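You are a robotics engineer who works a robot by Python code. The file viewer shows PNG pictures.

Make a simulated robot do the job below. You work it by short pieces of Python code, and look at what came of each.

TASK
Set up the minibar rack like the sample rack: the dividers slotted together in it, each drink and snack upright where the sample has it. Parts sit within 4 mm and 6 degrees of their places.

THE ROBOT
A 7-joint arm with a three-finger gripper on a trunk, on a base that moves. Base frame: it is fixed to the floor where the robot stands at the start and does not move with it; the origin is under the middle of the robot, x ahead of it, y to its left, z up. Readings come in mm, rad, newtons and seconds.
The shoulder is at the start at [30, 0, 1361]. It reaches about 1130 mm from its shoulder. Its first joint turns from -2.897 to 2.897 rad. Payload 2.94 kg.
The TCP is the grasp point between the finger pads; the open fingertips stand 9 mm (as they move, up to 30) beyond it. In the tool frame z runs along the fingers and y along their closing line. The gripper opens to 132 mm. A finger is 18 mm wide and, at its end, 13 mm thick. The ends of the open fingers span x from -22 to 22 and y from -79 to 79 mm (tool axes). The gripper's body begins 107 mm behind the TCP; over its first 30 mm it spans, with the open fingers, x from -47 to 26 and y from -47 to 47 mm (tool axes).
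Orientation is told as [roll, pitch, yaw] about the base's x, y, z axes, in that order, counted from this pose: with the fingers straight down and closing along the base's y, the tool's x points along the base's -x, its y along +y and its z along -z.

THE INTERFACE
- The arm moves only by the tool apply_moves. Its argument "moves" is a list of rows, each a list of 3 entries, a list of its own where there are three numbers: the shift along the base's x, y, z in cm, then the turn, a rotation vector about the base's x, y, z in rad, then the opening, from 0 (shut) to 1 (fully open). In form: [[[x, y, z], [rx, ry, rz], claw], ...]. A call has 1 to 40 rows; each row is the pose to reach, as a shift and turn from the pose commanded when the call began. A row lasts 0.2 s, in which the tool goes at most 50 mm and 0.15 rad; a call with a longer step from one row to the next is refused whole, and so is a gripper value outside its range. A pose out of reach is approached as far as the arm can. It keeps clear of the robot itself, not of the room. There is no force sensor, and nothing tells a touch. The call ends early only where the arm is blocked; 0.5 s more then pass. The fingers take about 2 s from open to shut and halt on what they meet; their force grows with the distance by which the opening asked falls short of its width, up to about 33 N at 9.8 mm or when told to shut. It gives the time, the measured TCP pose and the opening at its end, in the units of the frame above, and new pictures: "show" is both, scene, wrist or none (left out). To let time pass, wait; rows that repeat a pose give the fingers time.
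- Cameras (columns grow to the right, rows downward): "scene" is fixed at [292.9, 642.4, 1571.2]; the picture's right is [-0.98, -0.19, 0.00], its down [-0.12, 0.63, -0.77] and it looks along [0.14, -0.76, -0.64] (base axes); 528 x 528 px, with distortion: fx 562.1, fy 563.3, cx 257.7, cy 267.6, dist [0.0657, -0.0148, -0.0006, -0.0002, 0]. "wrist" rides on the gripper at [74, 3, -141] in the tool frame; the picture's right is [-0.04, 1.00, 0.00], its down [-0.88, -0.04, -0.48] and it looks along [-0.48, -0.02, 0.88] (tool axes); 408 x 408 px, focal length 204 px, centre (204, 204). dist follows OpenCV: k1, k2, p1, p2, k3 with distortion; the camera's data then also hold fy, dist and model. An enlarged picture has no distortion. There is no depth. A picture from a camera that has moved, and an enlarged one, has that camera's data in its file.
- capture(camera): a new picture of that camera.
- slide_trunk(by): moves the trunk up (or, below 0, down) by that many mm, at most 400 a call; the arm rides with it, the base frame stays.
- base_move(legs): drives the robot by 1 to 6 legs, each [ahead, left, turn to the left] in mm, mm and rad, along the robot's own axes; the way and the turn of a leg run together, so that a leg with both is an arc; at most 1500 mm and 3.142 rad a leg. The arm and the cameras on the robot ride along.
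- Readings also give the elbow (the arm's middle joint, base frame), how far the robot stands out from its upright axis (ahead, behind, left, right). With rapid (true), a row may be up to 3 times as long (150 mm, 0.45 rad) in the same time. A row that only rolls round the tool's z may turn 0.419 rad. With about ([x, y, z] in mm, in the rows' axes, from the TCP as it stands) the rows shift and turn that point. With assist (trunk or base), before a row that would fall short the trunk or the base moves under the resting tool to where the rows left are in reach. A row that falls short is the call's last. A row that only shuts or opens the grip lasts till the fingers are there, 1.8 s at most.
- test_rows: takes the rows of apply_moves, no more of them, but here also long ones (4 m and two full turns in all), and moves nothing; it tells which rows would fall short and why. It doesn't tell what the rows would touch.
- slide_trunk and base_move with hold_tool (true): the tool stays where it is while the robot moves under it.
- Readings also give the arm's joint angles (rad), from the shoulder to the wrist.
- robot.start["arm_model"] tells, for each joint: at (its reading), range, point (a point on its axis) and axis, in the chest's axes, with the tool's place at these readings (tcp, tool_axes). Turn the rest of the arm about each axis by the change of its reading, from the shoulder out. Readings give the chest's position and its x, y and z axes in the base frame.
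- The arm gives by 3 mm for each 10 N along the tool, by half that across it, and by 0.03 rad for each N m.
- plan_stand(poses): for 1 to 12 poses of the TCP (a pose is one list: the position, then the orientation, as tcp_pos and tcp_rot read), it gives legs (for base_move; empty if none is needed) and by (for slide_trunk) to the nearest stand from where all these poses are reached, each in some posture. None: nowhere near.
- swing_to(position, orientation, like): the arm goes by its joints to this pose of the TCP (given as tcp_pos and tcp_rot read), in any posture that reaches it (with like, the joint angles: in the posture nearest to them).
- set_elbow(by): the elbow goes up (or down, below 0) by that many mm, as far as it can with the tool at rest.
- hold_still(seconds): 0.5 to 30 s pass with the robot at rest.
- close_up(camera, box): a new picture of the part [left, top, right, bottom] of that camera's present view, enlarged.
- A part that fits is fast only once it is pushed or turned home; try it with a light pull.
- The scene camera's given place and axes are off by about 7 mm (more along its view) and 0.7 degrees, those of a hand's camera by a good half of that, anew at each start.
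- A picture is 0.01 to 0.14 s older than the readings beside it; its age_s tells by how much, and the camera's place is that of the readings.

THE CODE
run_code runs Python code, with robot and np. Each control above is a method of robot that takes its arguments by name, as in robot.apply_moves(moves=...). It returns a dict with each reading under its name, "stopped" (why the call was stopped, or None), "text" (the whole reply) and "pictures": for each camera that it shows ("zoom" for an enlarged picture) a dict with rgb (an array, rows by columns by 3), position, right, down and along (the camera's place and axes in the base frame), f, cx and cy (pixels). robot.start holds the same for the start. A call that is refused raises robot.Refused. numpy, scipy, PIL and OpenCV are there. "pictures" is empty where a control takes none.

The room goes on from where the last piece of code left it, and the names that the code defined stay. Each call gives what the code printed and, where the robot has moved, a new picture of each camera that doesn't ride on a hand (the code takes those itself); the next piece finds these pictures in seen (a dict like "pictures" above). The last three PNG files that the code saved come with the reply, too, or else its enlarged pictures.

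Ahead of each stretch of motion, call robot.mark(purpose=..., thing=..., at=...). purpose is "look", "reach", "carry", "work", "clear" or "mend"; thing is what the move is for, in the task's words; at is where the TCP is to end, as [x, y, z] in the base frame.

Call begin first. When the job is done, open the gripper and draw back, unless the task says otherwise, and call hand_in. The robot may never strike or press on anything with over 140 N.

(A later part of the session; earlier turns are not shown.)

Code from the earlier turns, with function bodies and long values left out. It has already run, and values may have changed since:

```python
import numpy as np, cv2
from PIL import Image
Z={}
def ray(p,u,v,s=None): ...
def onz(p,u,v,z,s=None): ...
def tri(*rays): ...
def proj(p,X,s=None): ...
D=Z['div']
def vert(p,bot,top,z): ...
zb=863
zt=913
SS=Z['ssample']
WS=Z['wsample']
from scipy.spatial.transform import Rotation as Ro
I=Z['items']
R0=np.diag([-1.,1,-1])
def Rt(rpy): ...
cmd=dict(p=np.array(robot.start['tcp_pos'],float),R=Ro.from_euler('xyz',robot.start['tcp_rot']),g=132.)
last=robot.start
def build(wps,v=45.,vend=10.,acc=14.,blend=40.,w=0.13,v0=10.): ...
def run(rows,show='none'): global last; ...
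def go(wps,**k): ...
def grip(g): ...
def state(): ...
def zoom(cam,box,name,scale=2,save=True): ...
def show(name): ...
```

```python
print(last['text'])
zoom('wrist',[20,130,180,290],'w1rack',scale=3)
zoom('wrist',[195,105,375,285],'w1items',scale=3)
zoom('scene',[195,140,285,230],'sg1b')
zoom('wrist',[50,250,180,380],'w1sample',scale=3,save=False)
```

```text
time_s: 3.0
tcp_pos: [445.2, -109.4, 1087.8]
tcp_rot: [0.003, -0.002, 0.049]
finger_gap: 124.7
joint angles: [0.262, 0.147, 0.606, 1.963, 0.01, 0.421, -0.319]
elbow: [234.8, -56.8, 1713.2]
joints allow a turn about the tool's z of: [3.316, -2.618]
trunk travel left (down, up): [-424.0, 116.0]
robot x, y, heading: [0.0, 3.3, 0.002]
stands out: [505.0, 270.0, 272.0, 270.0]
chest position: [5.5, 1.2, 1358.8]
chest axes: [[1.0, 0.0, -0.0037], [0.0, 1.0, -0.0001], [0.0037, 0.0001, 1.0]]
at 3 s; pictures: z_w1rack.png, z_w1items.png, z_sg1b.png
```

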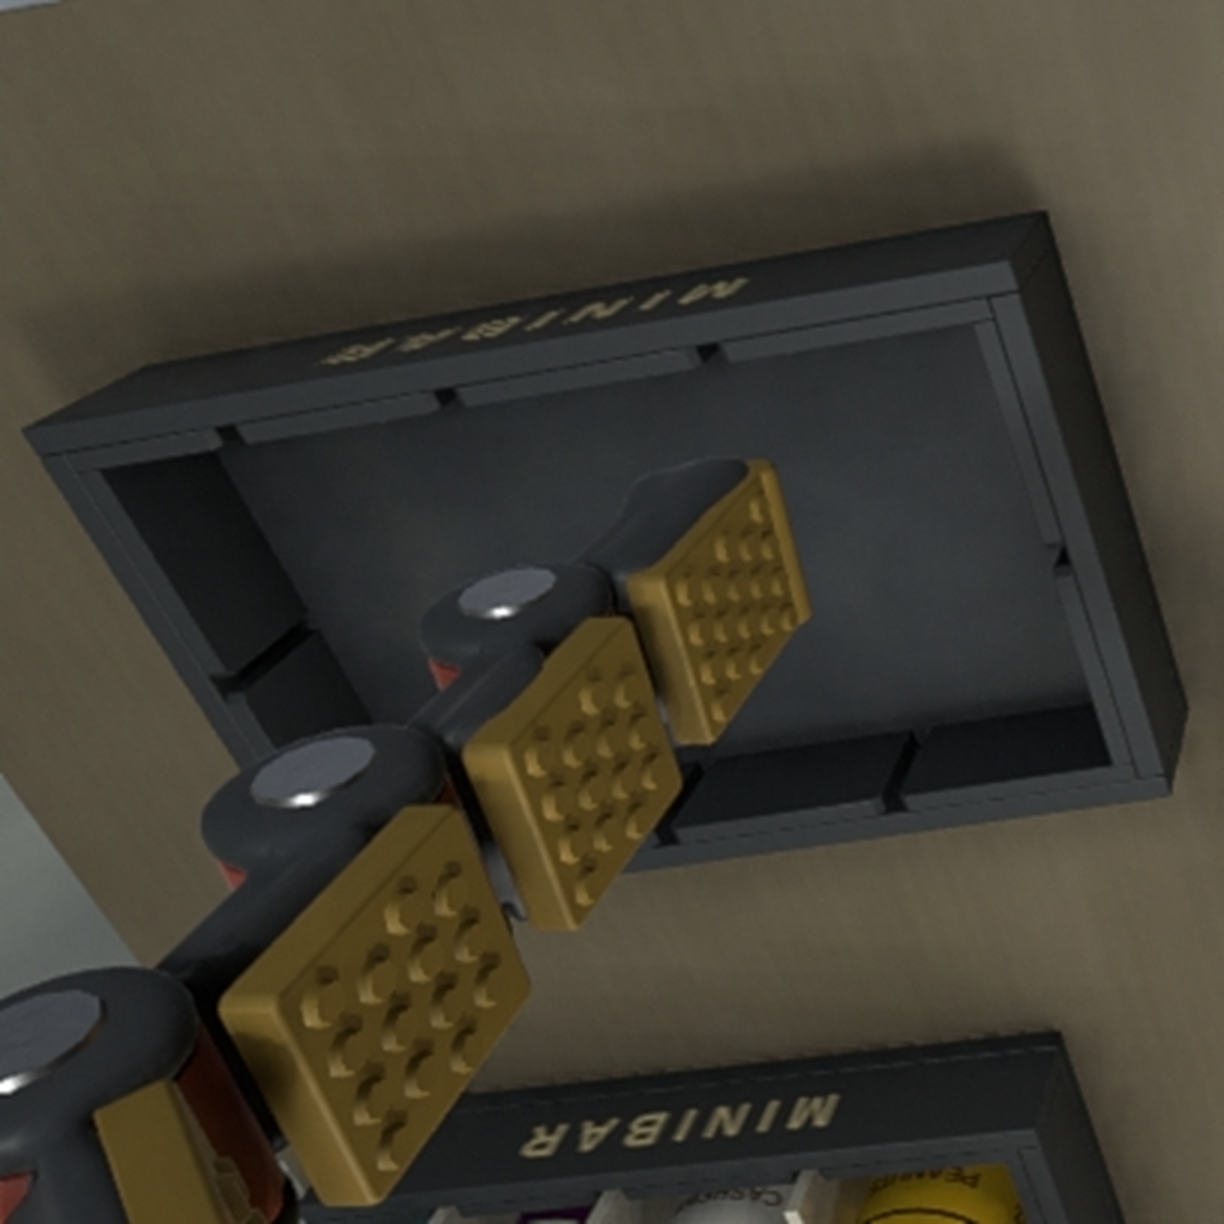

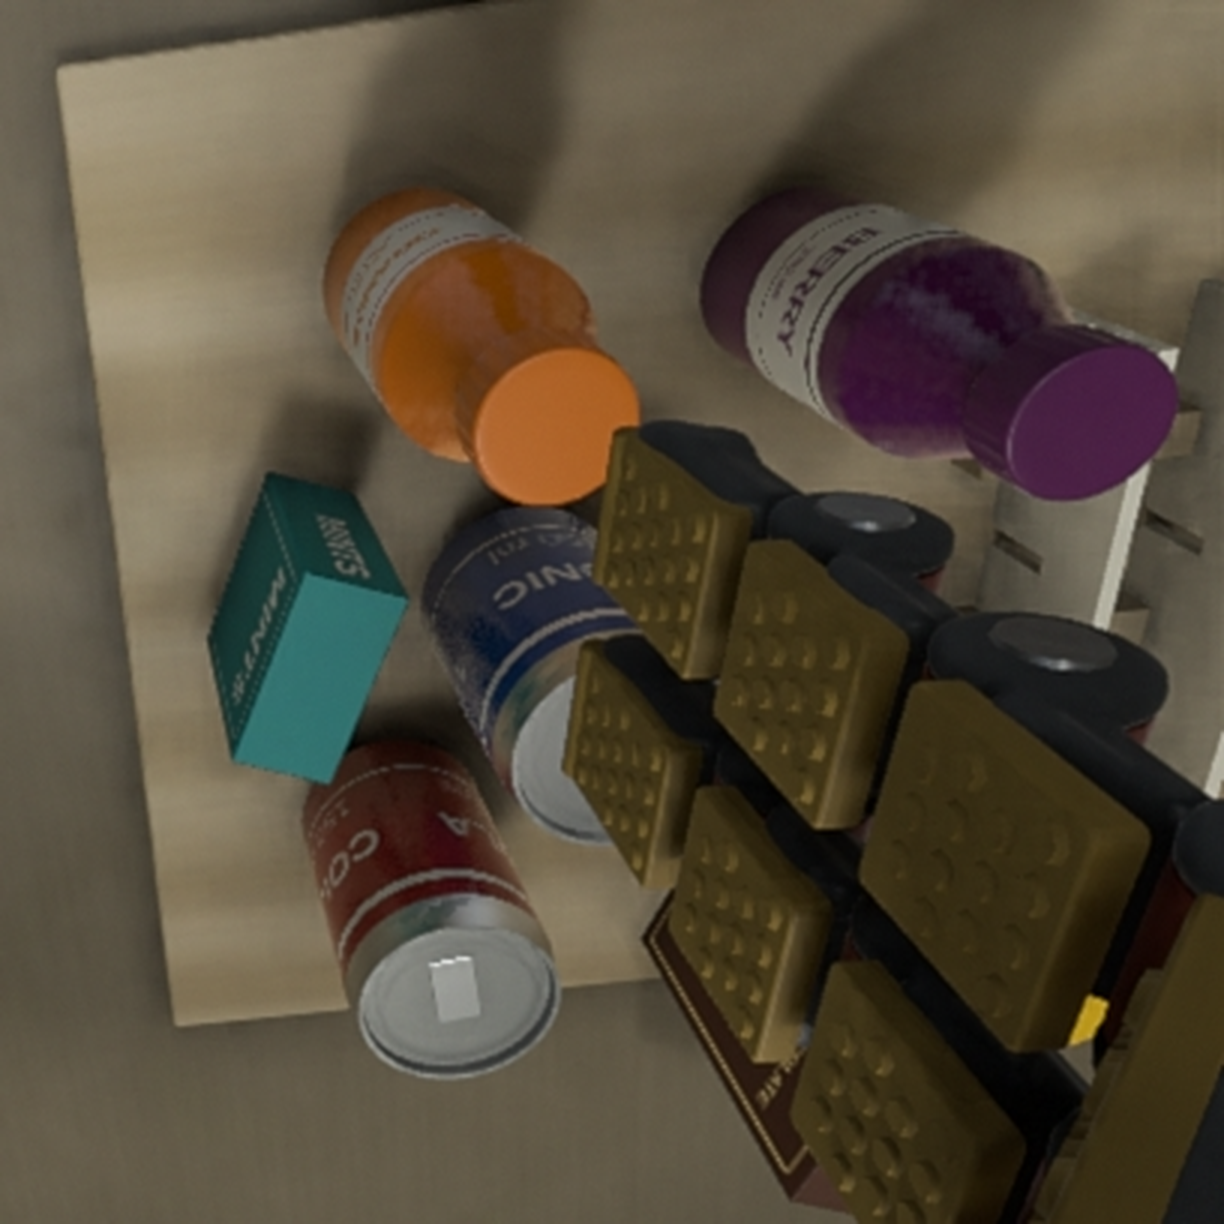

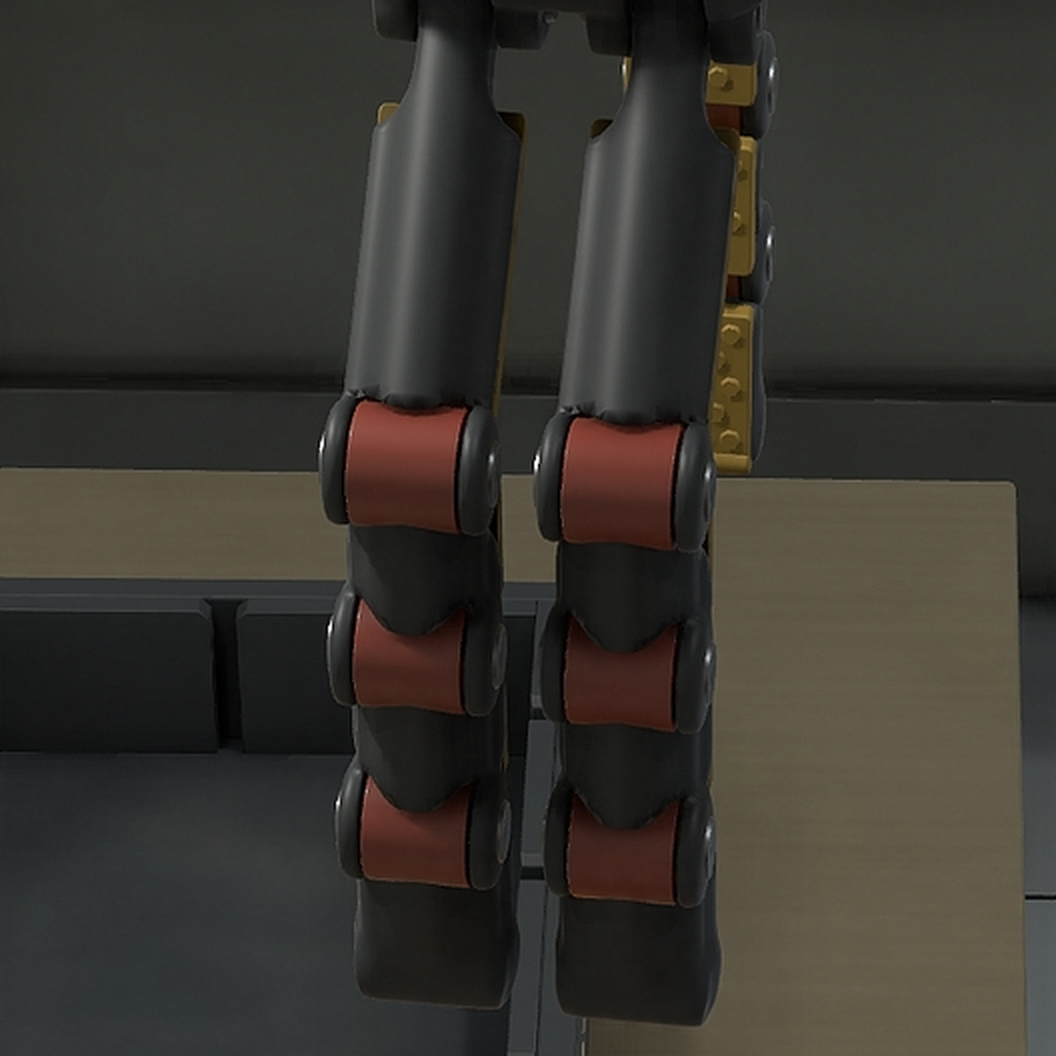

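```python
go([((490,150,1045),6.5,56)])
zoom('wrist',[0,0,408,408],'w2',scale=3)
zoom('wrist',[150,110,330,290],'w2div',scale=3)
P=proj(seen['scene'],last['tcp_pos'],1);print(P)
zoom('scene',[P[0]-55,P[1]-70,P[0]+55,P[1]+40],'sg2')
```

```text
n 8 t 5.8 stopped None tcp [490.1, 149.8, 1046.1] rot [-0.29 -0.11  6.42] gap 56.0 | cmd [ 490.  150. 1045.] [0.  0.  6.5]
[179.7  322.87]
at 6 s; pictures: scene, z_w2.png, z_w2div.png, z_sg2.png
```

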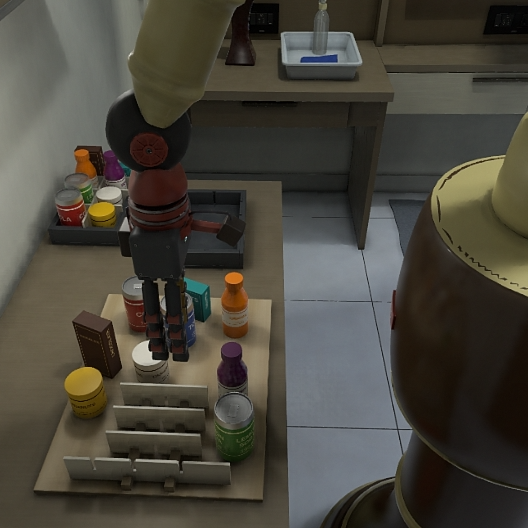

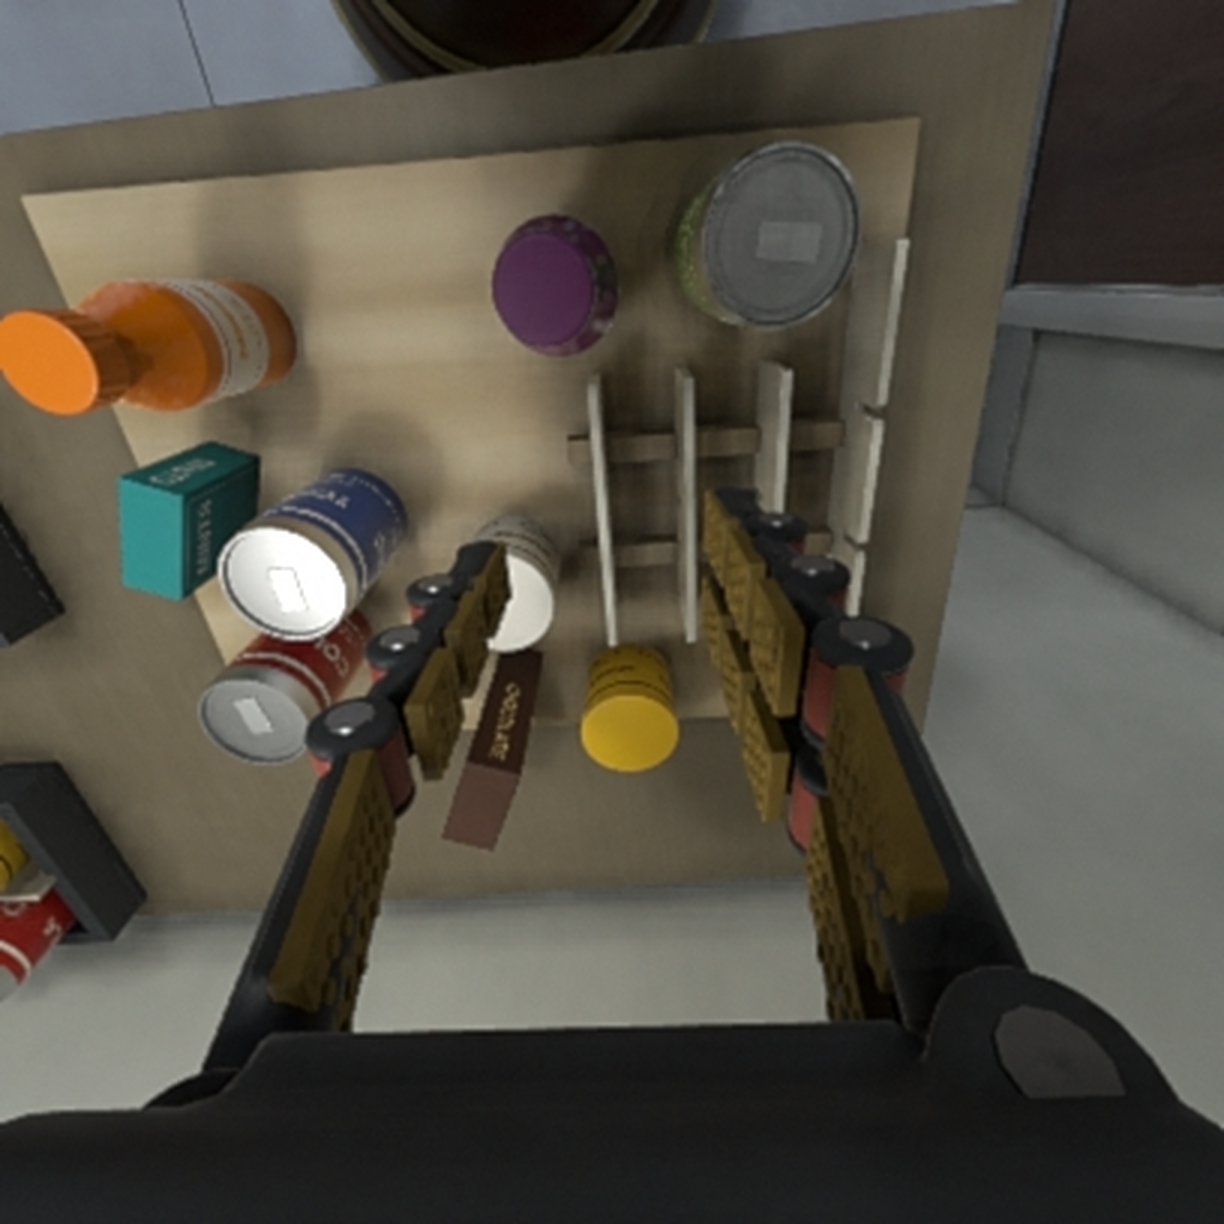

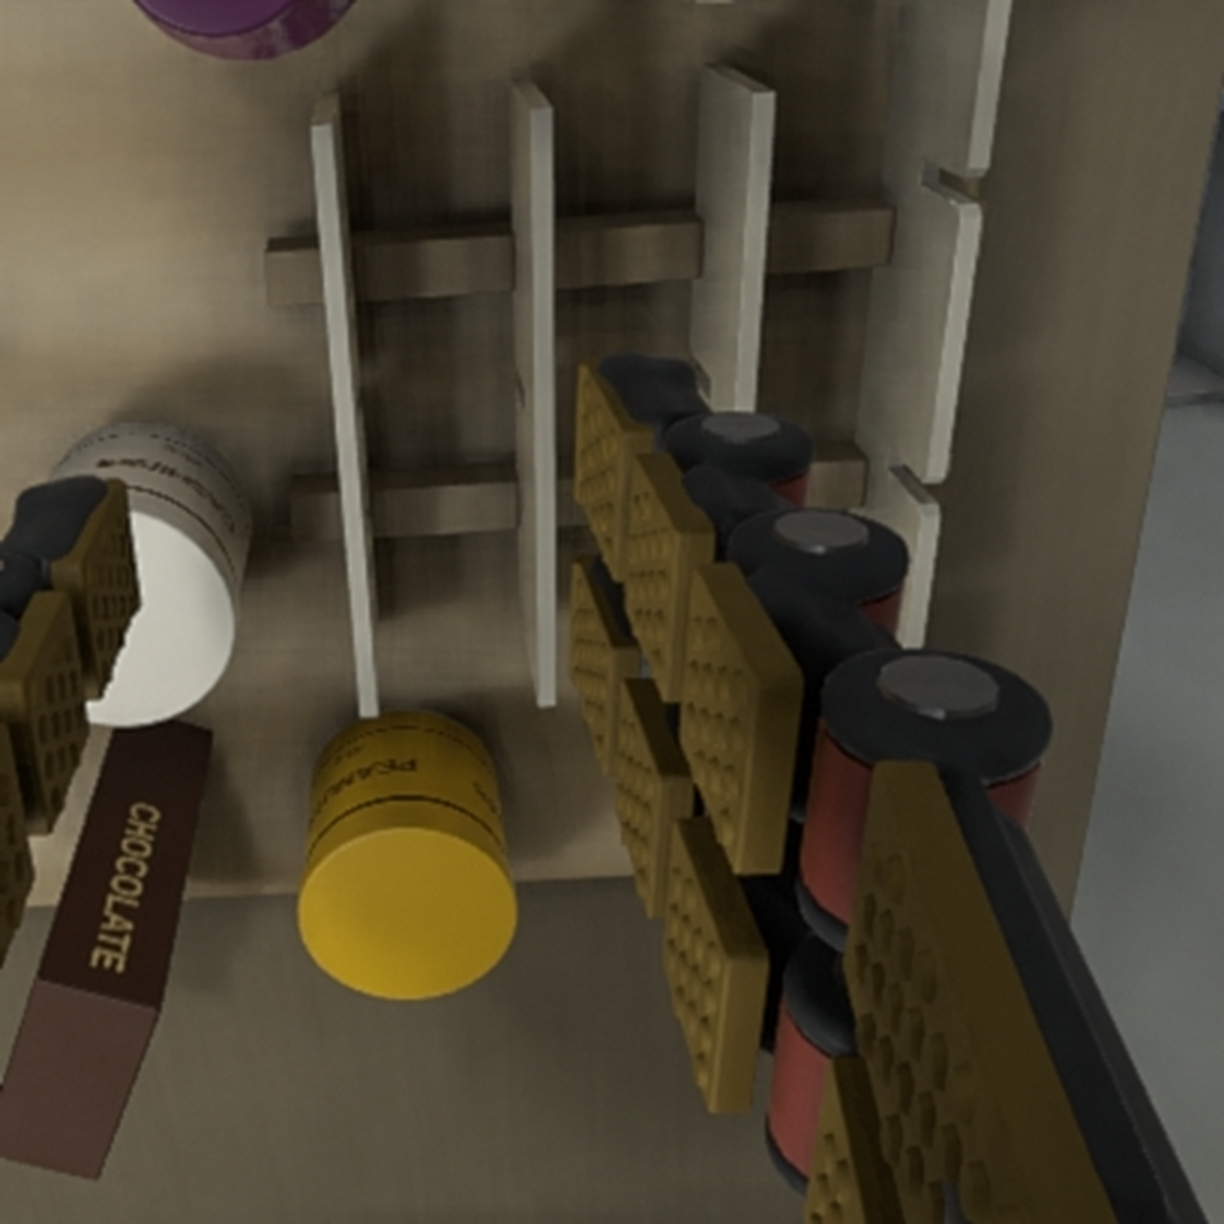

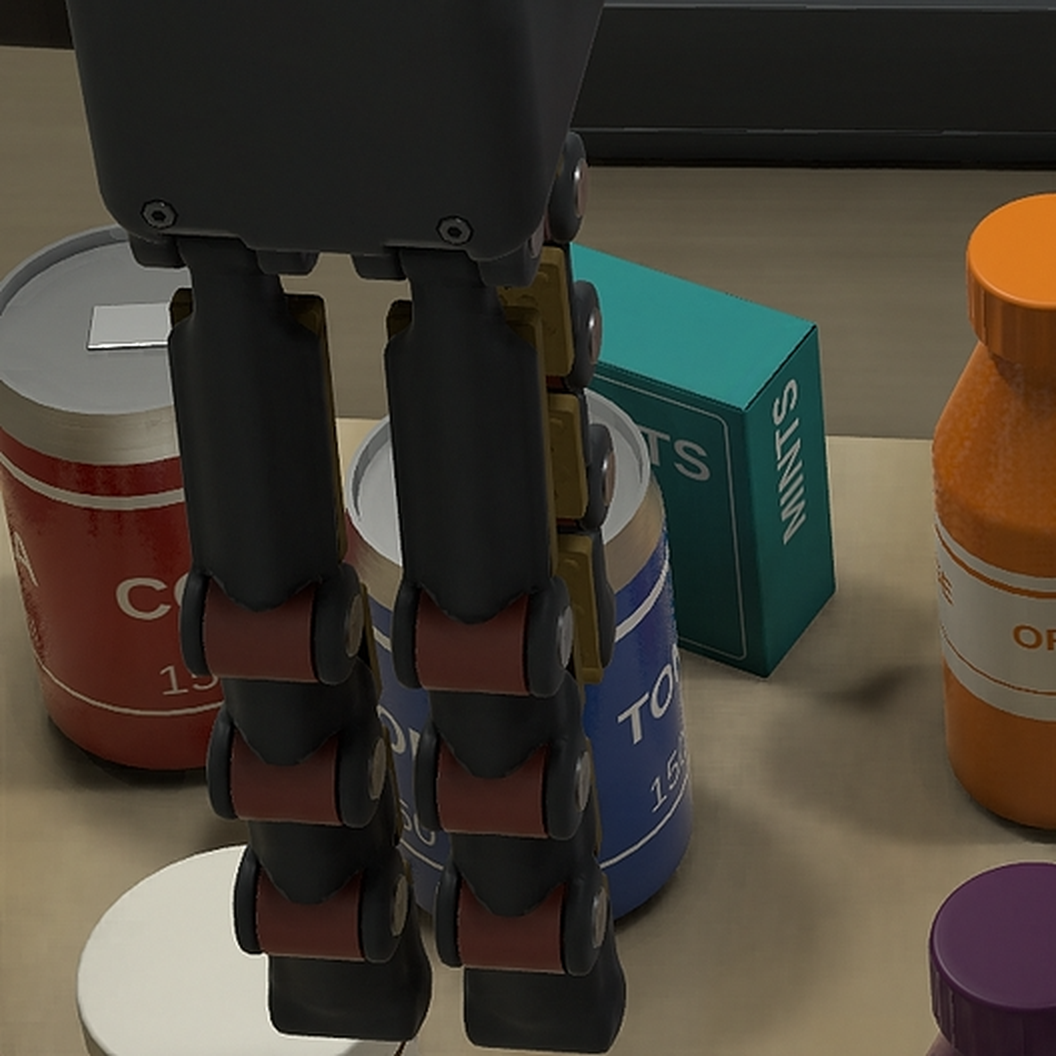

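```python
zoom('scene',[140,300,270,430],'s2berry')
zoom('wrist',[140,30,320,210],'w2top',scale=3)
zoom('wrist',[0,90,200,290],'w2left',scale=3)
W2=Z['w2']
print('berry',*tri(ray(W2,543,287),ray(seen['scene'],231.5,350,1)))
print('orange',*tri(ray(Z['w1items'],556,427),ray(Z['items'],429,42)))
print('berry old',*tri(ray(Z['w1items'],1091,421),ray(Z['items'],397,141)))
print('tip single',*tri(ray(Z['w2div'],122,481),ray(Z['sg2'],602,680)))
```

```text
berry [422.33 125.53 982.11] [5.489088415912672, 5.489088415912699]
orange [453.22 -19.66 986.14] [3.493817455656011, 3.4938174556560484]
berry old [451.35  75.92 987.91] [3.84217190807113, 3.842171908071144]
tip single [ 490.52  115.72 1010.84] [2.829037277640085, 2.8290372776402073]
at 6 s; pictures: z_s2berry.png, z_w2top.png, z_w2left.png
```

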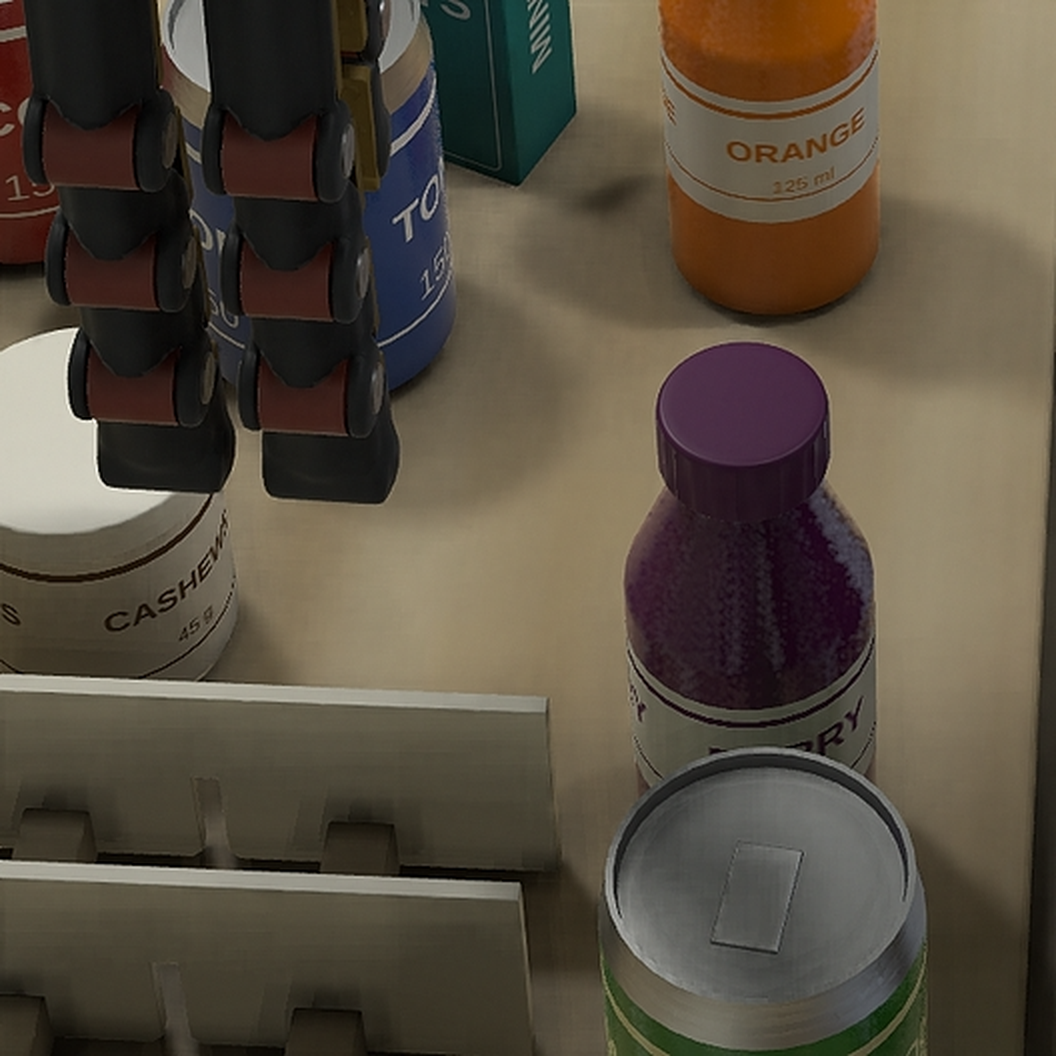

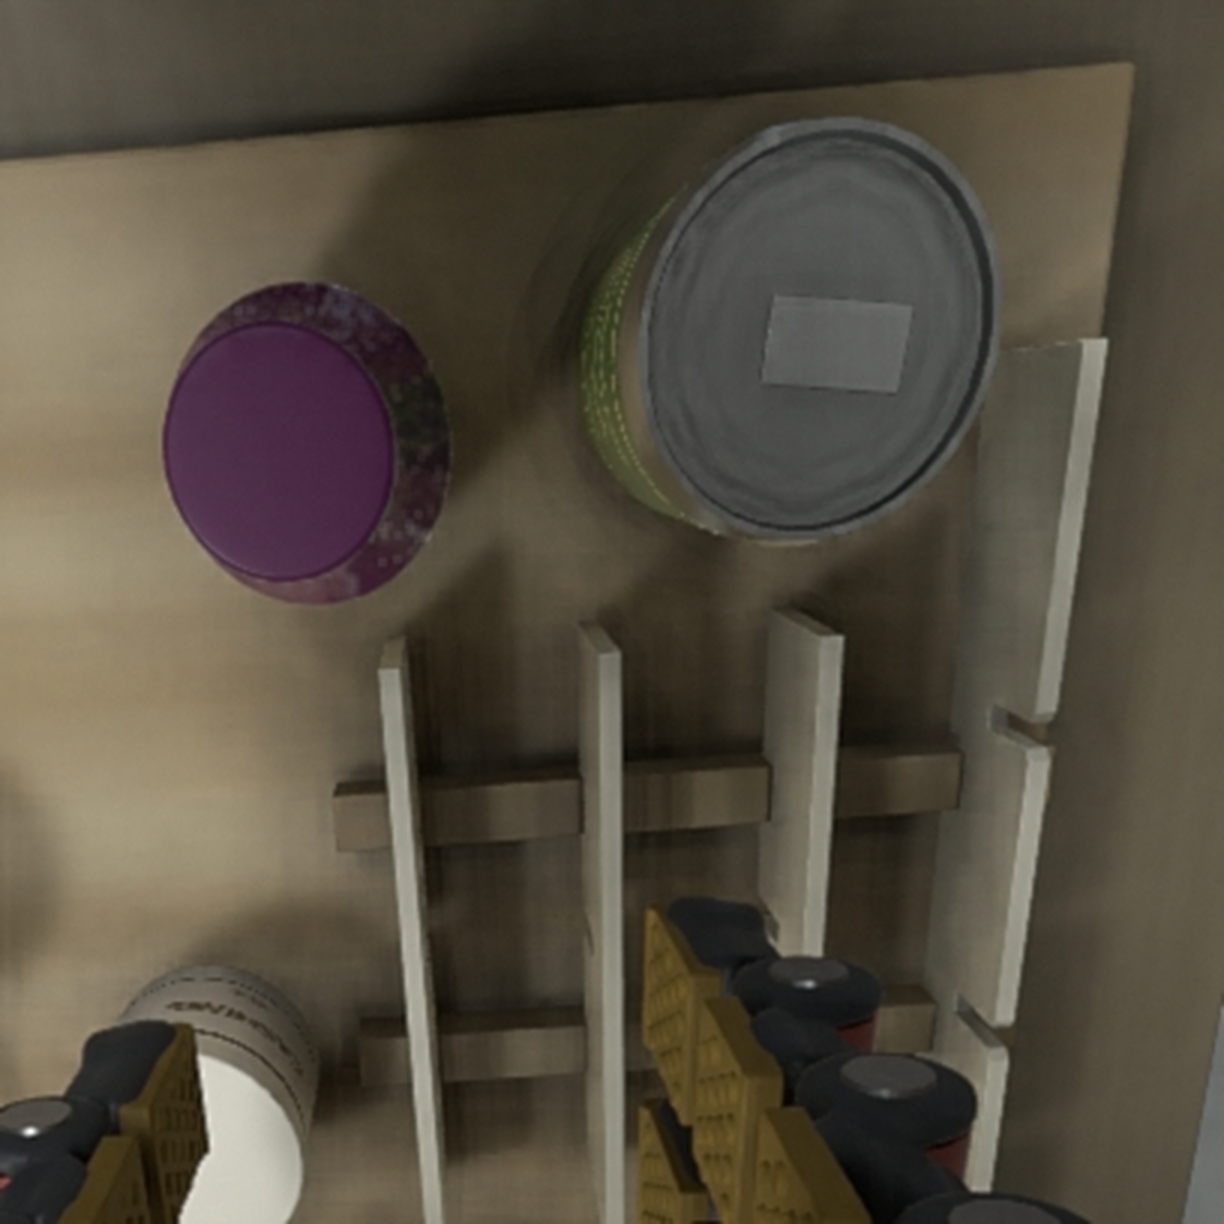

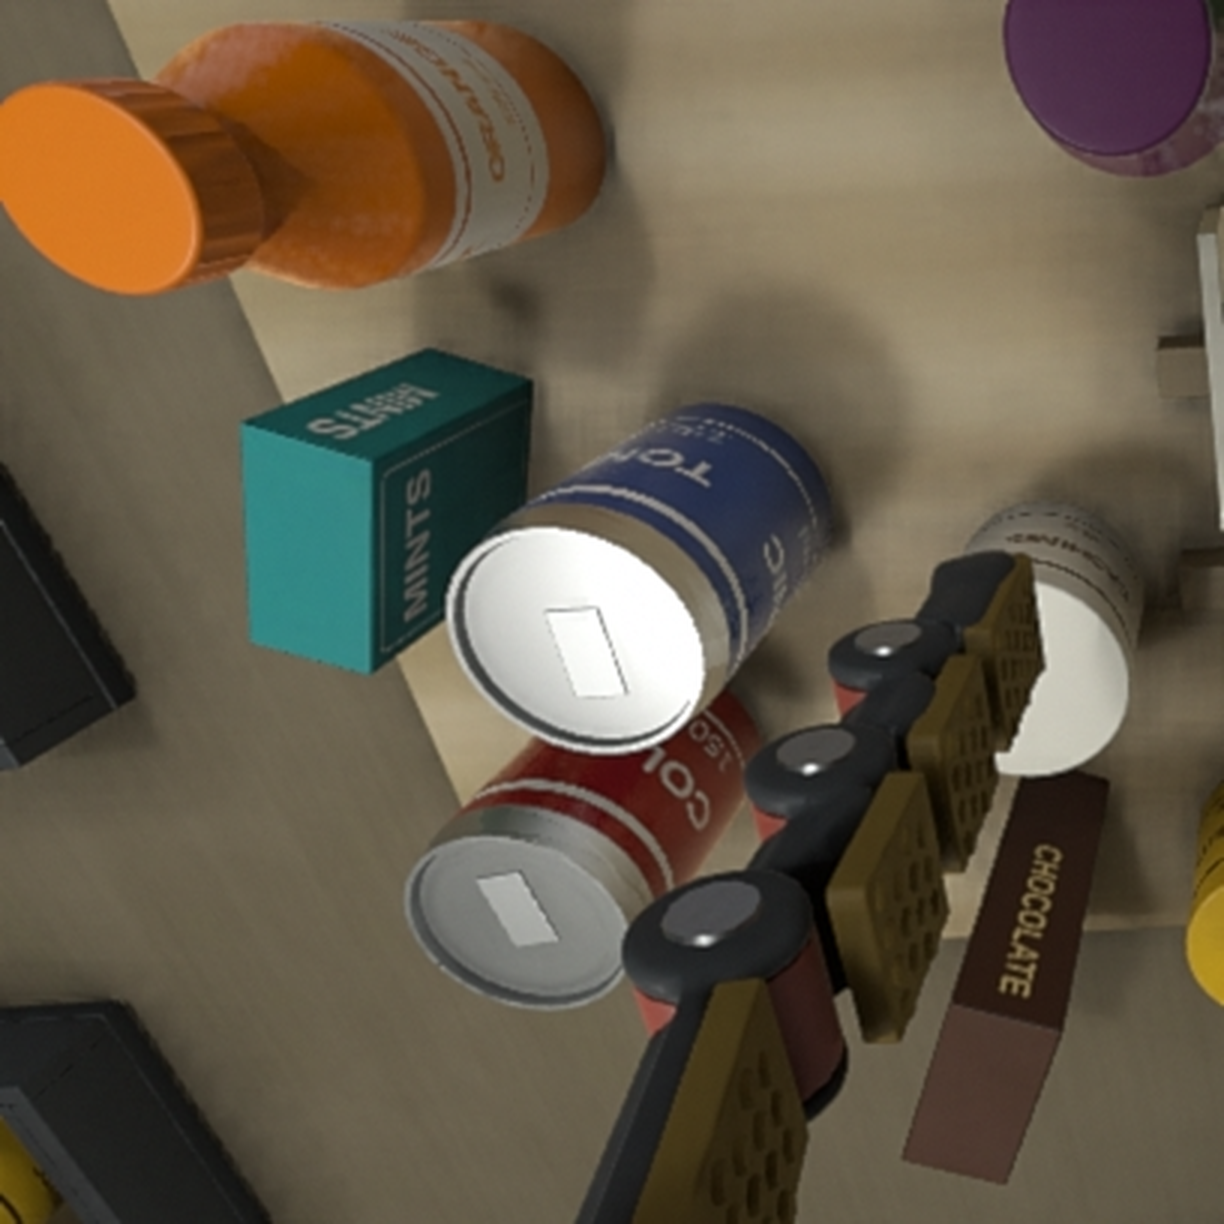

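```python
from scipy.optimize import least_squares
OBS={ # name -> list of (view,u,v)
'F-':[('srack',948,131),('wrack',52,284),('w1rack',23,431)],
'B-':[('srack',249,125),('wrack',146,609)],
'F+':[('srack',911,826),('w1rack',1010,262)],
'B+':[('srack',98,820),('w1rack',1170,795)],
'botF+':[('srack',915,998),('wrack',716,99),('w1rack',1046,211)],
'iF+':[('srack',845,783),('wrack',722,184),('w1rack',975,324)],
'iB+':[('srack',175,777),('w1rack',1111,765),('wrack',733,484)],
'iF-':[('srack',886,162),('wrack',93,307),('w1rack',101,471)],
'iB-':[('srack',302,155),('wrack',169,580)],
'board1':[('items',520,96),('witems',289,156),('w1items',58,69),('w2',21,196)],
'board2':[('items',127,82),('w1items',175,1025)],
'm1':[('items',306,42),('w1items',233,760),('w2left',251,645)],
'm2':[('witems',524,541),('w1items',307,573),('w2left',243,421),('sg2',817,325)],
'm3':[('witems',602,553),('w1items',406,598),('w2left',373,459),('sg2',746,410)],
'm4':[('items',287,62),('w1items',329,783),('w2left',371,674)],
'mb3':[('sg2',767,678),('w2left',533,381),('w1items',349,488)],
'mb2':[('sg2',835,595),('w1items',271,473),('w2left',431,348),('witems',393,455)],
'colatab':[('items',201,63),('w1items',456,990),('w2left',516,909)],
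'tonictab':[('items',285,103),('witems',778,673),('w2left',586,652)],
'lemontab':[('s2berry',757,897),('w2top',837,344)],
'orange':[('items',429,42),('w1items',556,427)],
'berry':[('s2berry',743,403),('w2top',279,451)],
'c1':[('items',68,122),('w2left',903,1157)],
'c2':[('items',135,146),('w2left',954,1005),('w2div',41,980)],
'c3':[('items',109,176),('w2left',1060,1028),('w2div',159,1009)],
'c4':[('items',41,151),('w2left',1006,1184),('w2div',99,1178)],
'cb3':[('div',327,261),('w2div',212,731)],
'S1-':[('div2',943,153),('w2top',390,669)],'S1+':[('div2',177,122),('w2div',369,716)],
'S2-':[('div2',912,356),('w2top',609,655)],'S2+':[('div2',117,322),('w2div',546,706)],
'S3-':[('div2',879,575),('w2top',831,636)],'L-':[('div',948,710),('w2top',1094,339)],
'pea':[('div',176,274),('w2div',408,913)],
}
for k,(a,b) in dict(cola=((231,533),(689,556)),lemon=((314,381),(497,578)),pea=((564,663),(654,341)),cash=((633,509),(462,365)),berry=((651,132),(295,572)),orange=((376,125),(328,692)),chocF=((566,61),(136,623)),chocB=((340,56),(168,718)),chocF2=((542,112),(221,616)),mintF=((851,217),(102,385)),mintF2=((829,269),(178,375)),Fp=((724,872),(755,177)),Fm=((943,317),(54,271)),Bp=((53,856),(773,461)),Lend=((386,785),(754,367))).items():
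    OBS['s_'+k]=[('ssample',*a),('wsample',*b)]
# tool-fixed observations: (view,u,v,function of tool params)
TP0=dict(sa=17.,sb=47.,sc=-112.,wp=8.,fo=13.,z56=28.,z125=13.,dg=0.)
TPS=dict(sa=10,sb=5,sc=20,wp=1,fo=.7,z56=10,z125=10,dg=1.)
TOB=[('sg1',238,723,lambda t,g:(-t['sa'],t['sb'],t['sc'])),('sg1',472,740,lambda t,g:(t['sa'],t['sb'],t['sc'])),
('sg2',158,215,lambda t,g:(-t['sa'],t['sb'],t['sc'])),('sg2',454,230,lambda t,g:(t['sa'],t['sb'],t['sc']))]
def pad(view,u,v,f,sx,zk):
    def fn(t,g):
        if f==0: return (sx*t['wp'],-g/2-t['dg'],t[zk])
        return (f*t['fo']+sx*t['wp'],g/2+t['dg'],t[zk])
    TOB.append((view,u,v,fn))
for a in [('w2div',122,481,0,1),('w2div',141,608,0,-1),('w2div',582,366,1,1),('w2div',577,481,1,-1),('w2div',574,562,-1,1),('w2div',571,674,-1,-1),('sg2',602,680,0,1)]: pad(*a,'z56')
for a in [('w1rack',771,463,0,1),('w1rack',811,614,0,-1),('w1items',615,430,1,1),('w1items',594,578,1,-1),('w1items',584,642,-1,1),('w1items',563,768,-1,-1),('sg1b',751,472,0,1)]: pad(*a,'z125')
CAL=dict(s=np.zeros(6),w=np.zeros(6),pose={})
def key(p): return tuple(np.round(p['st']['p'],1))
def toolpose(p,cal):
    d=cal['pose'].get(key(p),np.zeros(6))
    return p['st']['p']+d[:3],Ro.from_rotvec(d[3:]).as_matrix()@p['st']['R']
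def camc(p,cal=None):
    cal=cal or CAL
    q={k:v for k,v in p.items() if k!='rgb'}
    A=np.stack([p['right'],p['down'],p['along']],1)
    if p['cam']=='scene':
        A=Ro.from_rotvec(cal['s'][3:]).as_matrix()@A;pos=p['position']+cal['s'][:3]
    else:
        tp,tR=toolpose(p,cal)
        A=tR@Ro.from_rotvec(cal['w'][3:]).as_matrix()@HE_A;pos=tp+tR@(HE_p+cal['w'][:3])
    q['position']=pos;q['right'],q['down'],q['along']=A.T
    return q
hs=[]
for n in('w0','w1','w2'):
    p=Z[n];A=np.stack([p['right'],p['down'],p['along']],1)
    hs.append((p['st']['R'].T@(p['position']-p['st']['p']),p['st']['R'].T@A));print(hs[-1][0],np.degrees(Ro.from_matrix(hs[-1][1]).as_rotvec()))
HE_p=np.mean([h[0] for h in hs],0);HE_A=Ro.from_matrix([h[1] for h in hs]).mean().as_matrix()
PT={};TP=dict(TP0)
def BA(verbose=True,sp=0.6,sr=0.0015):
    global CAL,TP
    names=list(OBS);views=sorted({o[0] for n in names for o in OBS[n]}|{o[0] for o in TOB})
    keys=sorted({key(Z[v]) for v in views if Z[v]['cam']=='wrist'}|{key(Z[o[0]]) for o in TOB})
    tk=list(TP0)
    x0=np.r_[CAL['s'],CAL['w'],np.concatenate([CAL['pose'].get(k,np.zeros(6)) for k in keys]),[TP.get(k,TP0[k]) for k in tk],np.concatenate([tri(*[ray(camc(Z[v]),u,w) for v,u,w in OBS[n]])[0] for n in names])]
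    n1=12+6*len(keys);n2=n1+len(tk)
    def un(x): return dict(s=x[:6],w=x[6:12],pose={k:x[12+6*i:18+6*i] for i,k in enumerate(keys)}),dict(zip(tk,x[n1:n2])),x[n2:].reshape(-1,3)
    def res(x,lab=None):
        cal,t,X=un(x);C={v:camc(Z[v],cal) for v in views};r=[]
        for n,Xi in zip(names,X):
            for v,u,w in OBS[n]:
                e=(proj(C[v],Xi)-[u,w])/(1.0*C[v]['scale']);r+=list(e)
                if lab is not None: lab.append((n,v,e))
        for v,u,w,fn in TOB:
            tp,tR=toolpose(Z[v],cal);e=(proj(C[v],tp+tR@np.array(fn(t,Z[v]['st']['gap'])))-[u,w])/(1.3*C[v]['scale']);r+=list(e)
            if lab is not None: lab.append(('tool',v,e))
        r+=list(x[:3]/6)+list(x[3:6]/0.009)+list(x[6:9]/3)+list(x[9:12]/0.005)
        for i in range(len(keys)): r+=list(x[12+6*i:15+6*i]/sp)+list(x[15+6*i:18+6*i]/sr)
        r+=[(t[k]-TP0[k])/TPS[k] for k in tk]
        return np.array(r)
    sc=np.ones(len(x0));
    for i in range(2+len(keys)): sc[6*i+3:6*i+6]=0.003
    s=least_squares(res,x0,x_scale=sc,loss='soft_l1',f_scale=1.5,max_nfev=25)
    CAL,TP,X=un(s.x);PT.update(dict(zip(names,X)))
    lab=[];r=res(s.x,lab)
    sd=np.sqrt(np.diag(np.linalg.inv(s.jac.T@s.jac)))
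    print('rms',np.sqrt(np.mean(r**2)),'scene',CAL['s'][:3],np.degrees(CAL['s'][3:]),'wrist',CAL['w'][:3],np.degrees(CAL['w'][3:]),'sd',sd[6:9],np.degrees(sd[9:12]))
    for k in keys: print(k,CAL['pose'][k][:3],np.degrees(CAL['pose'][k][3:]))
    print({k:round(float(v),1) for k,v in TP.items()})
    print('big',[(n,v,np.round(e,1).tolist()) for n,v,e in lab if np.abs(e).max()>2])
    if verbose:
        for n in names: print(n,PT[n])
BA()
```

```text
[  73.98    2.1  -140.85] [-21.87 -22.96  90.45]
[  75.48    3.03 -139.74] [-21.98 -22.9   90.34]
[  76.01    3.64 -141.97] [-21.91 -22.85  90.43]
rms 0.45404424996304094 scene [-6.19 -4.49  0.96] [-0.06 -0.05  0.08] wrist [-1.86  2.15  1.67] [ 0.04 -0.25 -0.06] sd [0.56 0.46 2.76] [0.13 0.18 0.1 ]
(np.float64(376.8), np.float64(-373.4), np.float64(1167.7)) [0.02 0.04 0.29] [-0.   -0.03 -0.01]
(np.float64(445.2), np.float64(-109.4), np.float64(1087.8)) [ 0.07  0.03 -0.72] [-0.02  0.   -0.01]
(np.float64(490.1), np.float64(149.8), np.float64(1046.1)) [-0.04 -0.02  0.29] [0.02 0.04 0.  ]
{'sa': 17.1, 'sb': 46.7, 'sc': -126.5, 'wp': 8.7, 'fo': 13.0, 'z56': 22.8, 'z125': 5.8, 'dg': 0.5}
big [('tool', 'w2div', [0.3, 3.9])]
F- [ 513.98 -414.    907.19]
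B- [ 653.58 -390.15  906.82]
F+ [ 474.34 -191.01  906.1 ]
B+ [ 614.22 -166.76  905.61]
botF+ [ 474.44 -191.11  867.16]
iF+ [ 488.19 -200.48  906.28]
iB+ [ 604.27 -180.02  906.62]
iF- [ 524.   -401.33  906.38]
iB- [ 639.76 -380.96  906.99]
board1 [ 403.6  -109.06  871.12]
board2 [701.06 -67.44 872.64]
m1 [552.9  -64.79 939.41]
m2 [502.79 -51.65 938.77]
m3 [508.86 -27.43 939.03]
m4 [559.18 -40.71 939.47]
mb3 [509.78 -28.73 872.08]
mb2 [503.01 -50.91 873.46]
colatab [607.4   -7.88 959.64]
tonictab [539.43  19.84 959.48]
lemontab [403.03 201.46 957.77]
orange [450.45 -20.71 992.22]
berry [421.14 127.04 990.81]
c1 [661.2   80.21 977.14]
c2 [609.79  95.25 979.71]
c3 [618.4  117.91 975.88]
c4 [668.54 104.93 976.32]
cb3 [618.18 117.97 873.22]
S1- [456.3  140.18 918.59]
S1+ [582.3  157.59 918.5 ]
S2- [451.05 179.67 918.08]
S2+ [576.9  197.17 918.28]
S3- [445.47 219.3  917.9 ]
L- [397.08 253.03 917.61]
pea [631.02 170.29 927.5 ]
s_cola [ 843.09 -237.9   961.84]
s_lemon [ 852.56 -298.53  961.66]
s_pea [ 779.17 -247.23  931.44]
s_cash [ 788.44 -307.57  931.24]
s_berry [ 796.24 -363.74  993.29]
s_orange [ 856.88 -354.79  993.51]
s_chocF [ 839.26 -413.28  981.03]
s_chocB [ 891.64 -406.19  980.76]
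s_chocF2 [ 833.61 -386.65  982.65]
s_mintF [ 779.07 -421.65  942.16]
s_mintF2 [ 775.41 -397.65  942.14]
s_Fp [ 734.25 -213.57  907.06]
s_Fm [ 767.38 -438.37  907.31]
s_Bp [ 874.12 -192.45  907.3 ]
s_Lend [ 804.83 -210.47  922.02]
at 6 s; pictures: none, as the robot has not moved
```

```python
def C(n): return camc(Z[n])
for n,uv in dict(Lp=(76,671),s1=(225,679),s2=(439,689),s3=(688,699),Lm=(948,710)).items(): print(n,onz(C('div'),*uv,917.8))
a=onz(C('div'),76,671,917.8);b=onz(C('div'),948,710,917.8);Lc=(a+b)/2;Lyaw=np.degrees(np.arctan2(*(a-b)[1::-1]));print(Lc,Lyaw,np.linalg.norm(a-b))
robot.mark(purpose='reach',thing='long divider',at=[float(Lc[0]),float(Lc[1]),921])
go([((Lc[0]-2,Lc[1]-10,1020),Lyaw,30),((Lc[0],Lc[1],962),Lyaw,26)],blend=50)
zoom('wrist',[0,0,408,408],'w3',scale=3)
P=proj(seen['scene'],last['tcp_pos'],1);print(P)
zoom('scene',[55,345,245,525],'sg3')
```

```text
Lp [608.78 282.68 917.8 ]
s1 [572.11 277.92 917.8 ]
s2 [519.88 270.74 917.8 ]
s3 [459.62 262.02 917.8 ]
Lm [397.04 253.11 917.8 ]
[502.91 267.9  917.8 ] 7.949609868830646 213.7991497888474
n 6 t 8.0 stopped None tcp [502.9, 269.0, 962.8] rot [-0.17 -0.06  7.96] gap 26.4 | cmd [502.91 267.9  962.  ] [0.   0.   7.95]
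[147.9  436.06]
at 8 s; pictures: scene, z_w3.png, z_sg3.png
```

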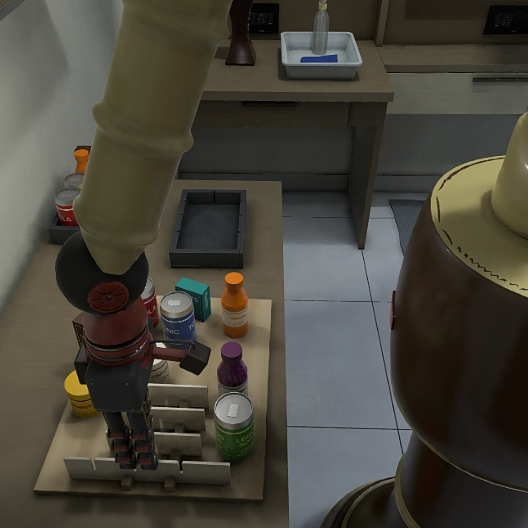

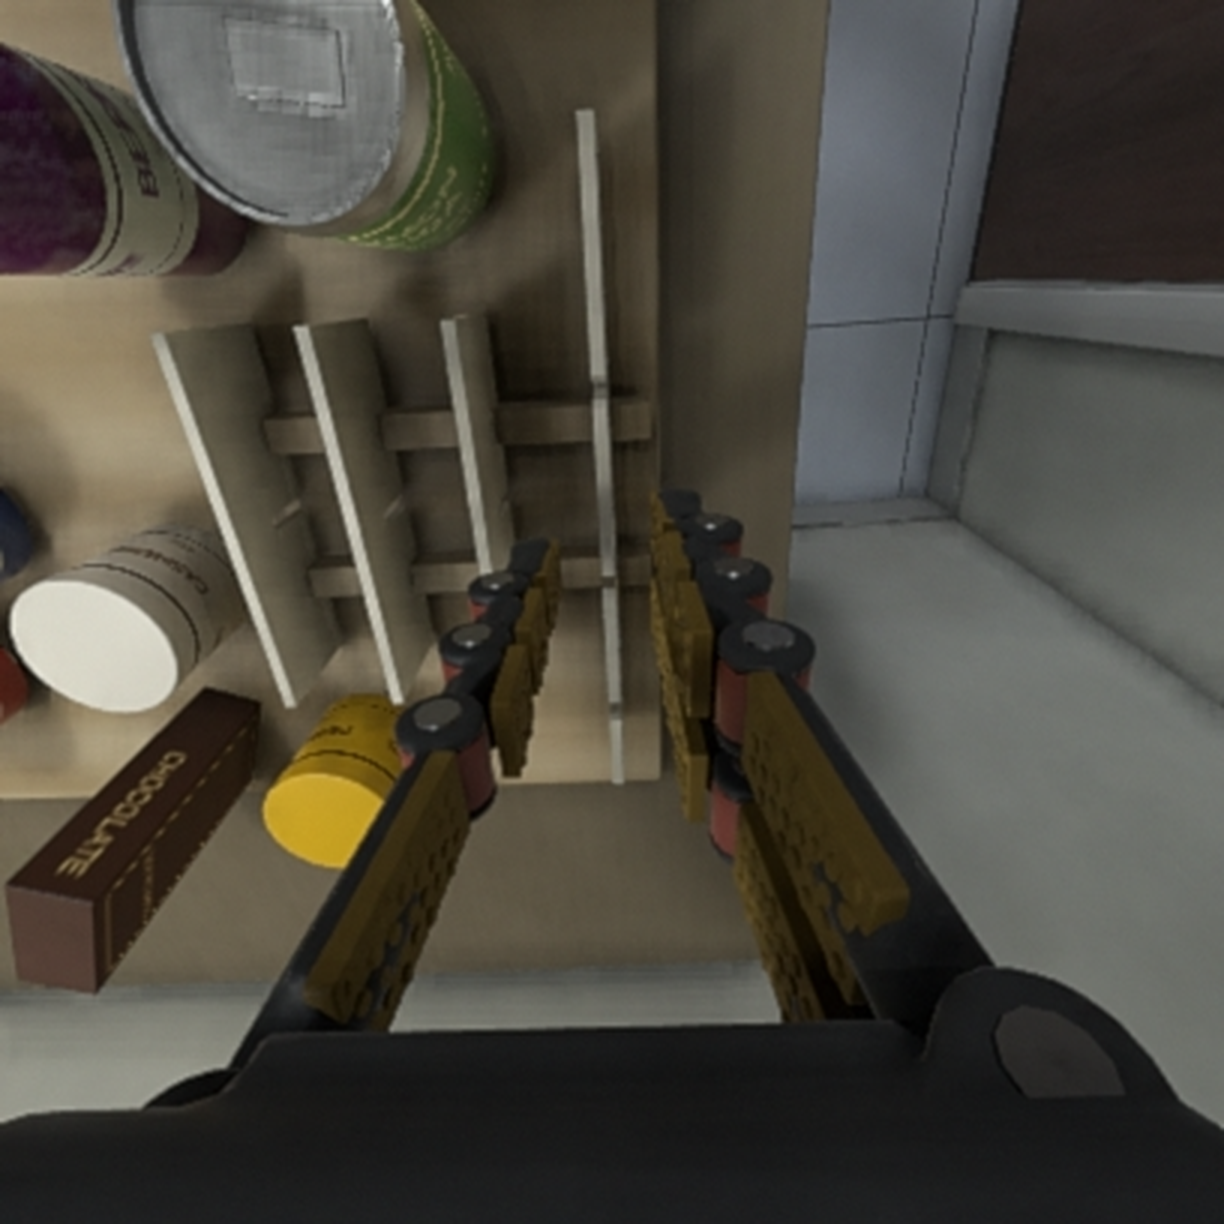

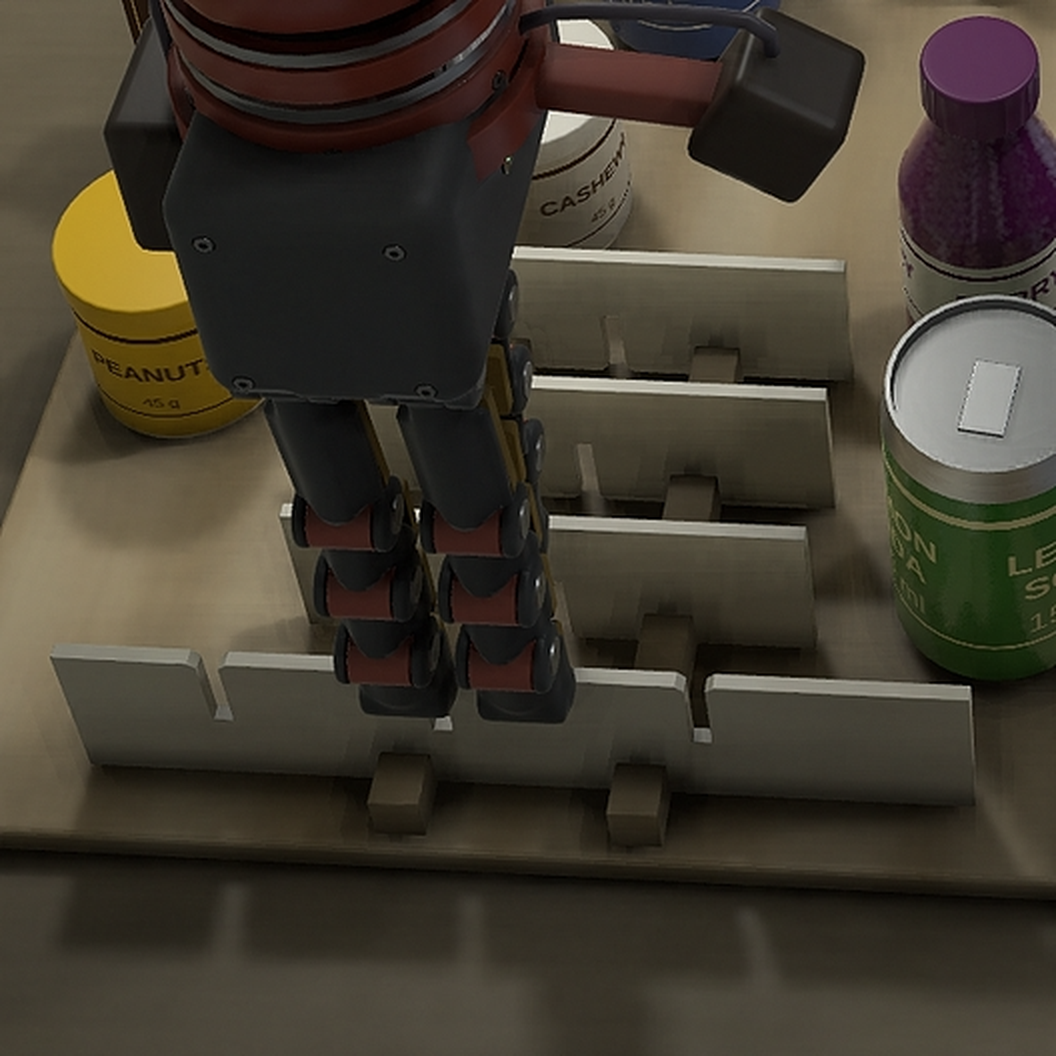

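```python
def add(view,**k):
    for n,(u,v) in k.items(): OBS.setdefault(n.replace('_m','-').replace('_p','+') if n[0] in 'LSFBi' else n,[]).append((view,u,v))
OBS['L+']=[('div',76,671)];OBS['S3+']=[('div2',52,540)]
add('w3',L_m=(585,112),L_p=(618,782),S1_m=(158,336),S1_p=(291,706),S2_m=(300,328),S2_p=(397,702),S3_m=(448,320),c2=(7,884),c3=(96,897),c4=(97,992),c1=(19,981),cb3=(260,703))
del OBS['S3+']
TOB+=[('sg3',243,384,lambda t,g:(-t['sa'],t['sb'],t['sc'])),('sg3',426,391,lambda t,g:(t['sa'],t['sb'],t['sc']))]
TP0['z26']=25;TPS['z26']=10
pad('w3',556,541,0,1,'z26');pad('w3',652,494,1,1,'z26')
BA(False,sp=0.9)
for n in ['L-','L+','S1-','S1+','S2-','S2+','S3-','F-','F+','B+','B-']:print(n,PT[n])
def camtcp(p):
    A=np.stack([p['right'],p['down'],p['along']],1);R=A@HE_A.T
    return p['position']-R@np.array([74,3,-141.]),np.degrees(Ro.from_matrix(R@R0).as_euler('xyz'))
for n in('w0','w1','w2','w3'):print(n,Z[n]['st']['p'],*camtcp(Z[n]))
zoom('wrist',[160,150,260,250],'w3pad',scale=3)
```

```text
rms 0.4621864072674248 scene [-6.72 -4.96  0.36] [-0.06 -0.03  0.12] wrist [-2.03  2.06  1.73] [ 0.02 -0.19 -0.1 ] sd [0.51 0.46 2.67] [0.13 0.16 0.1 ]
(np.float64(376.8), np.float64(-373.4), np.float64(1167.7)) [0.1  0.01 0.39] [-0.01 -0.03 -0.02]
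(np.float64(445.2), np.float64(-109.4), np.float64(1087.8)) [-0.06  0.05 -0.98] [-0.02 -0.01 -0.01]
(np.float64(490.1), np.float64(149.8), np.float64(1046.1)) [-0.49  0.17  0.29] [ 0.01  0.02 -0.01]
(np.float64(502.9), np.float64(269.0), np.float64(962.8)) [ 0.59 -0.13  0.13] [0.02 0.04 0.03]
{'sa': 17.1, 'sb': 46.5, 'sc': -126.2, 'wp': 8.7, 'fo': 13.0, 'z56': 22.9, 'z125': 5.9, 'dg': 0.5, 'z26': 22.3}
big [('c4', 'items', [-0.1, -2.8]), ('tool', 'w2div', [0.2, 4.0])]
L- [396.53 253.17 917.71]
L+ [608.11 282.78 917.56]
S1- [455.87 140.33 918.46]
S1+ [581.65 157.77 918.41]
S2- [450.49 179.78 918.13]
S2+ [576.24 197.29 918.16]
S3- [444.85 219.46 918.01]
F- [ 513.94 -413.9   906.73]
F+ [ 474.11 -190.9   905.79]
B+ [ 613.9  -166.55  905.27]
B- [ 653.46 -389.97  906.36]
w0 [ 376.8 -373.4 1167.7] [ 376.81 -374.51 1167.56] [-0.06  0.11 -0.06]
w1 [ 445.2 -109.4 1087.8] [ 443.82 -109.27 1086.59] [ 0.2  -0.16  2.88]
w2 [ 490.1  149.8 1046.1] [ 487.92  150.26 1047.01] [-0.26 -0.07  6.4 ]
w3 [502.9 269.  962.8] [501.71 266.68 963.64] [-0.14  0.06  7.92]
at 8 s; pictures: z_w3pad.png
```

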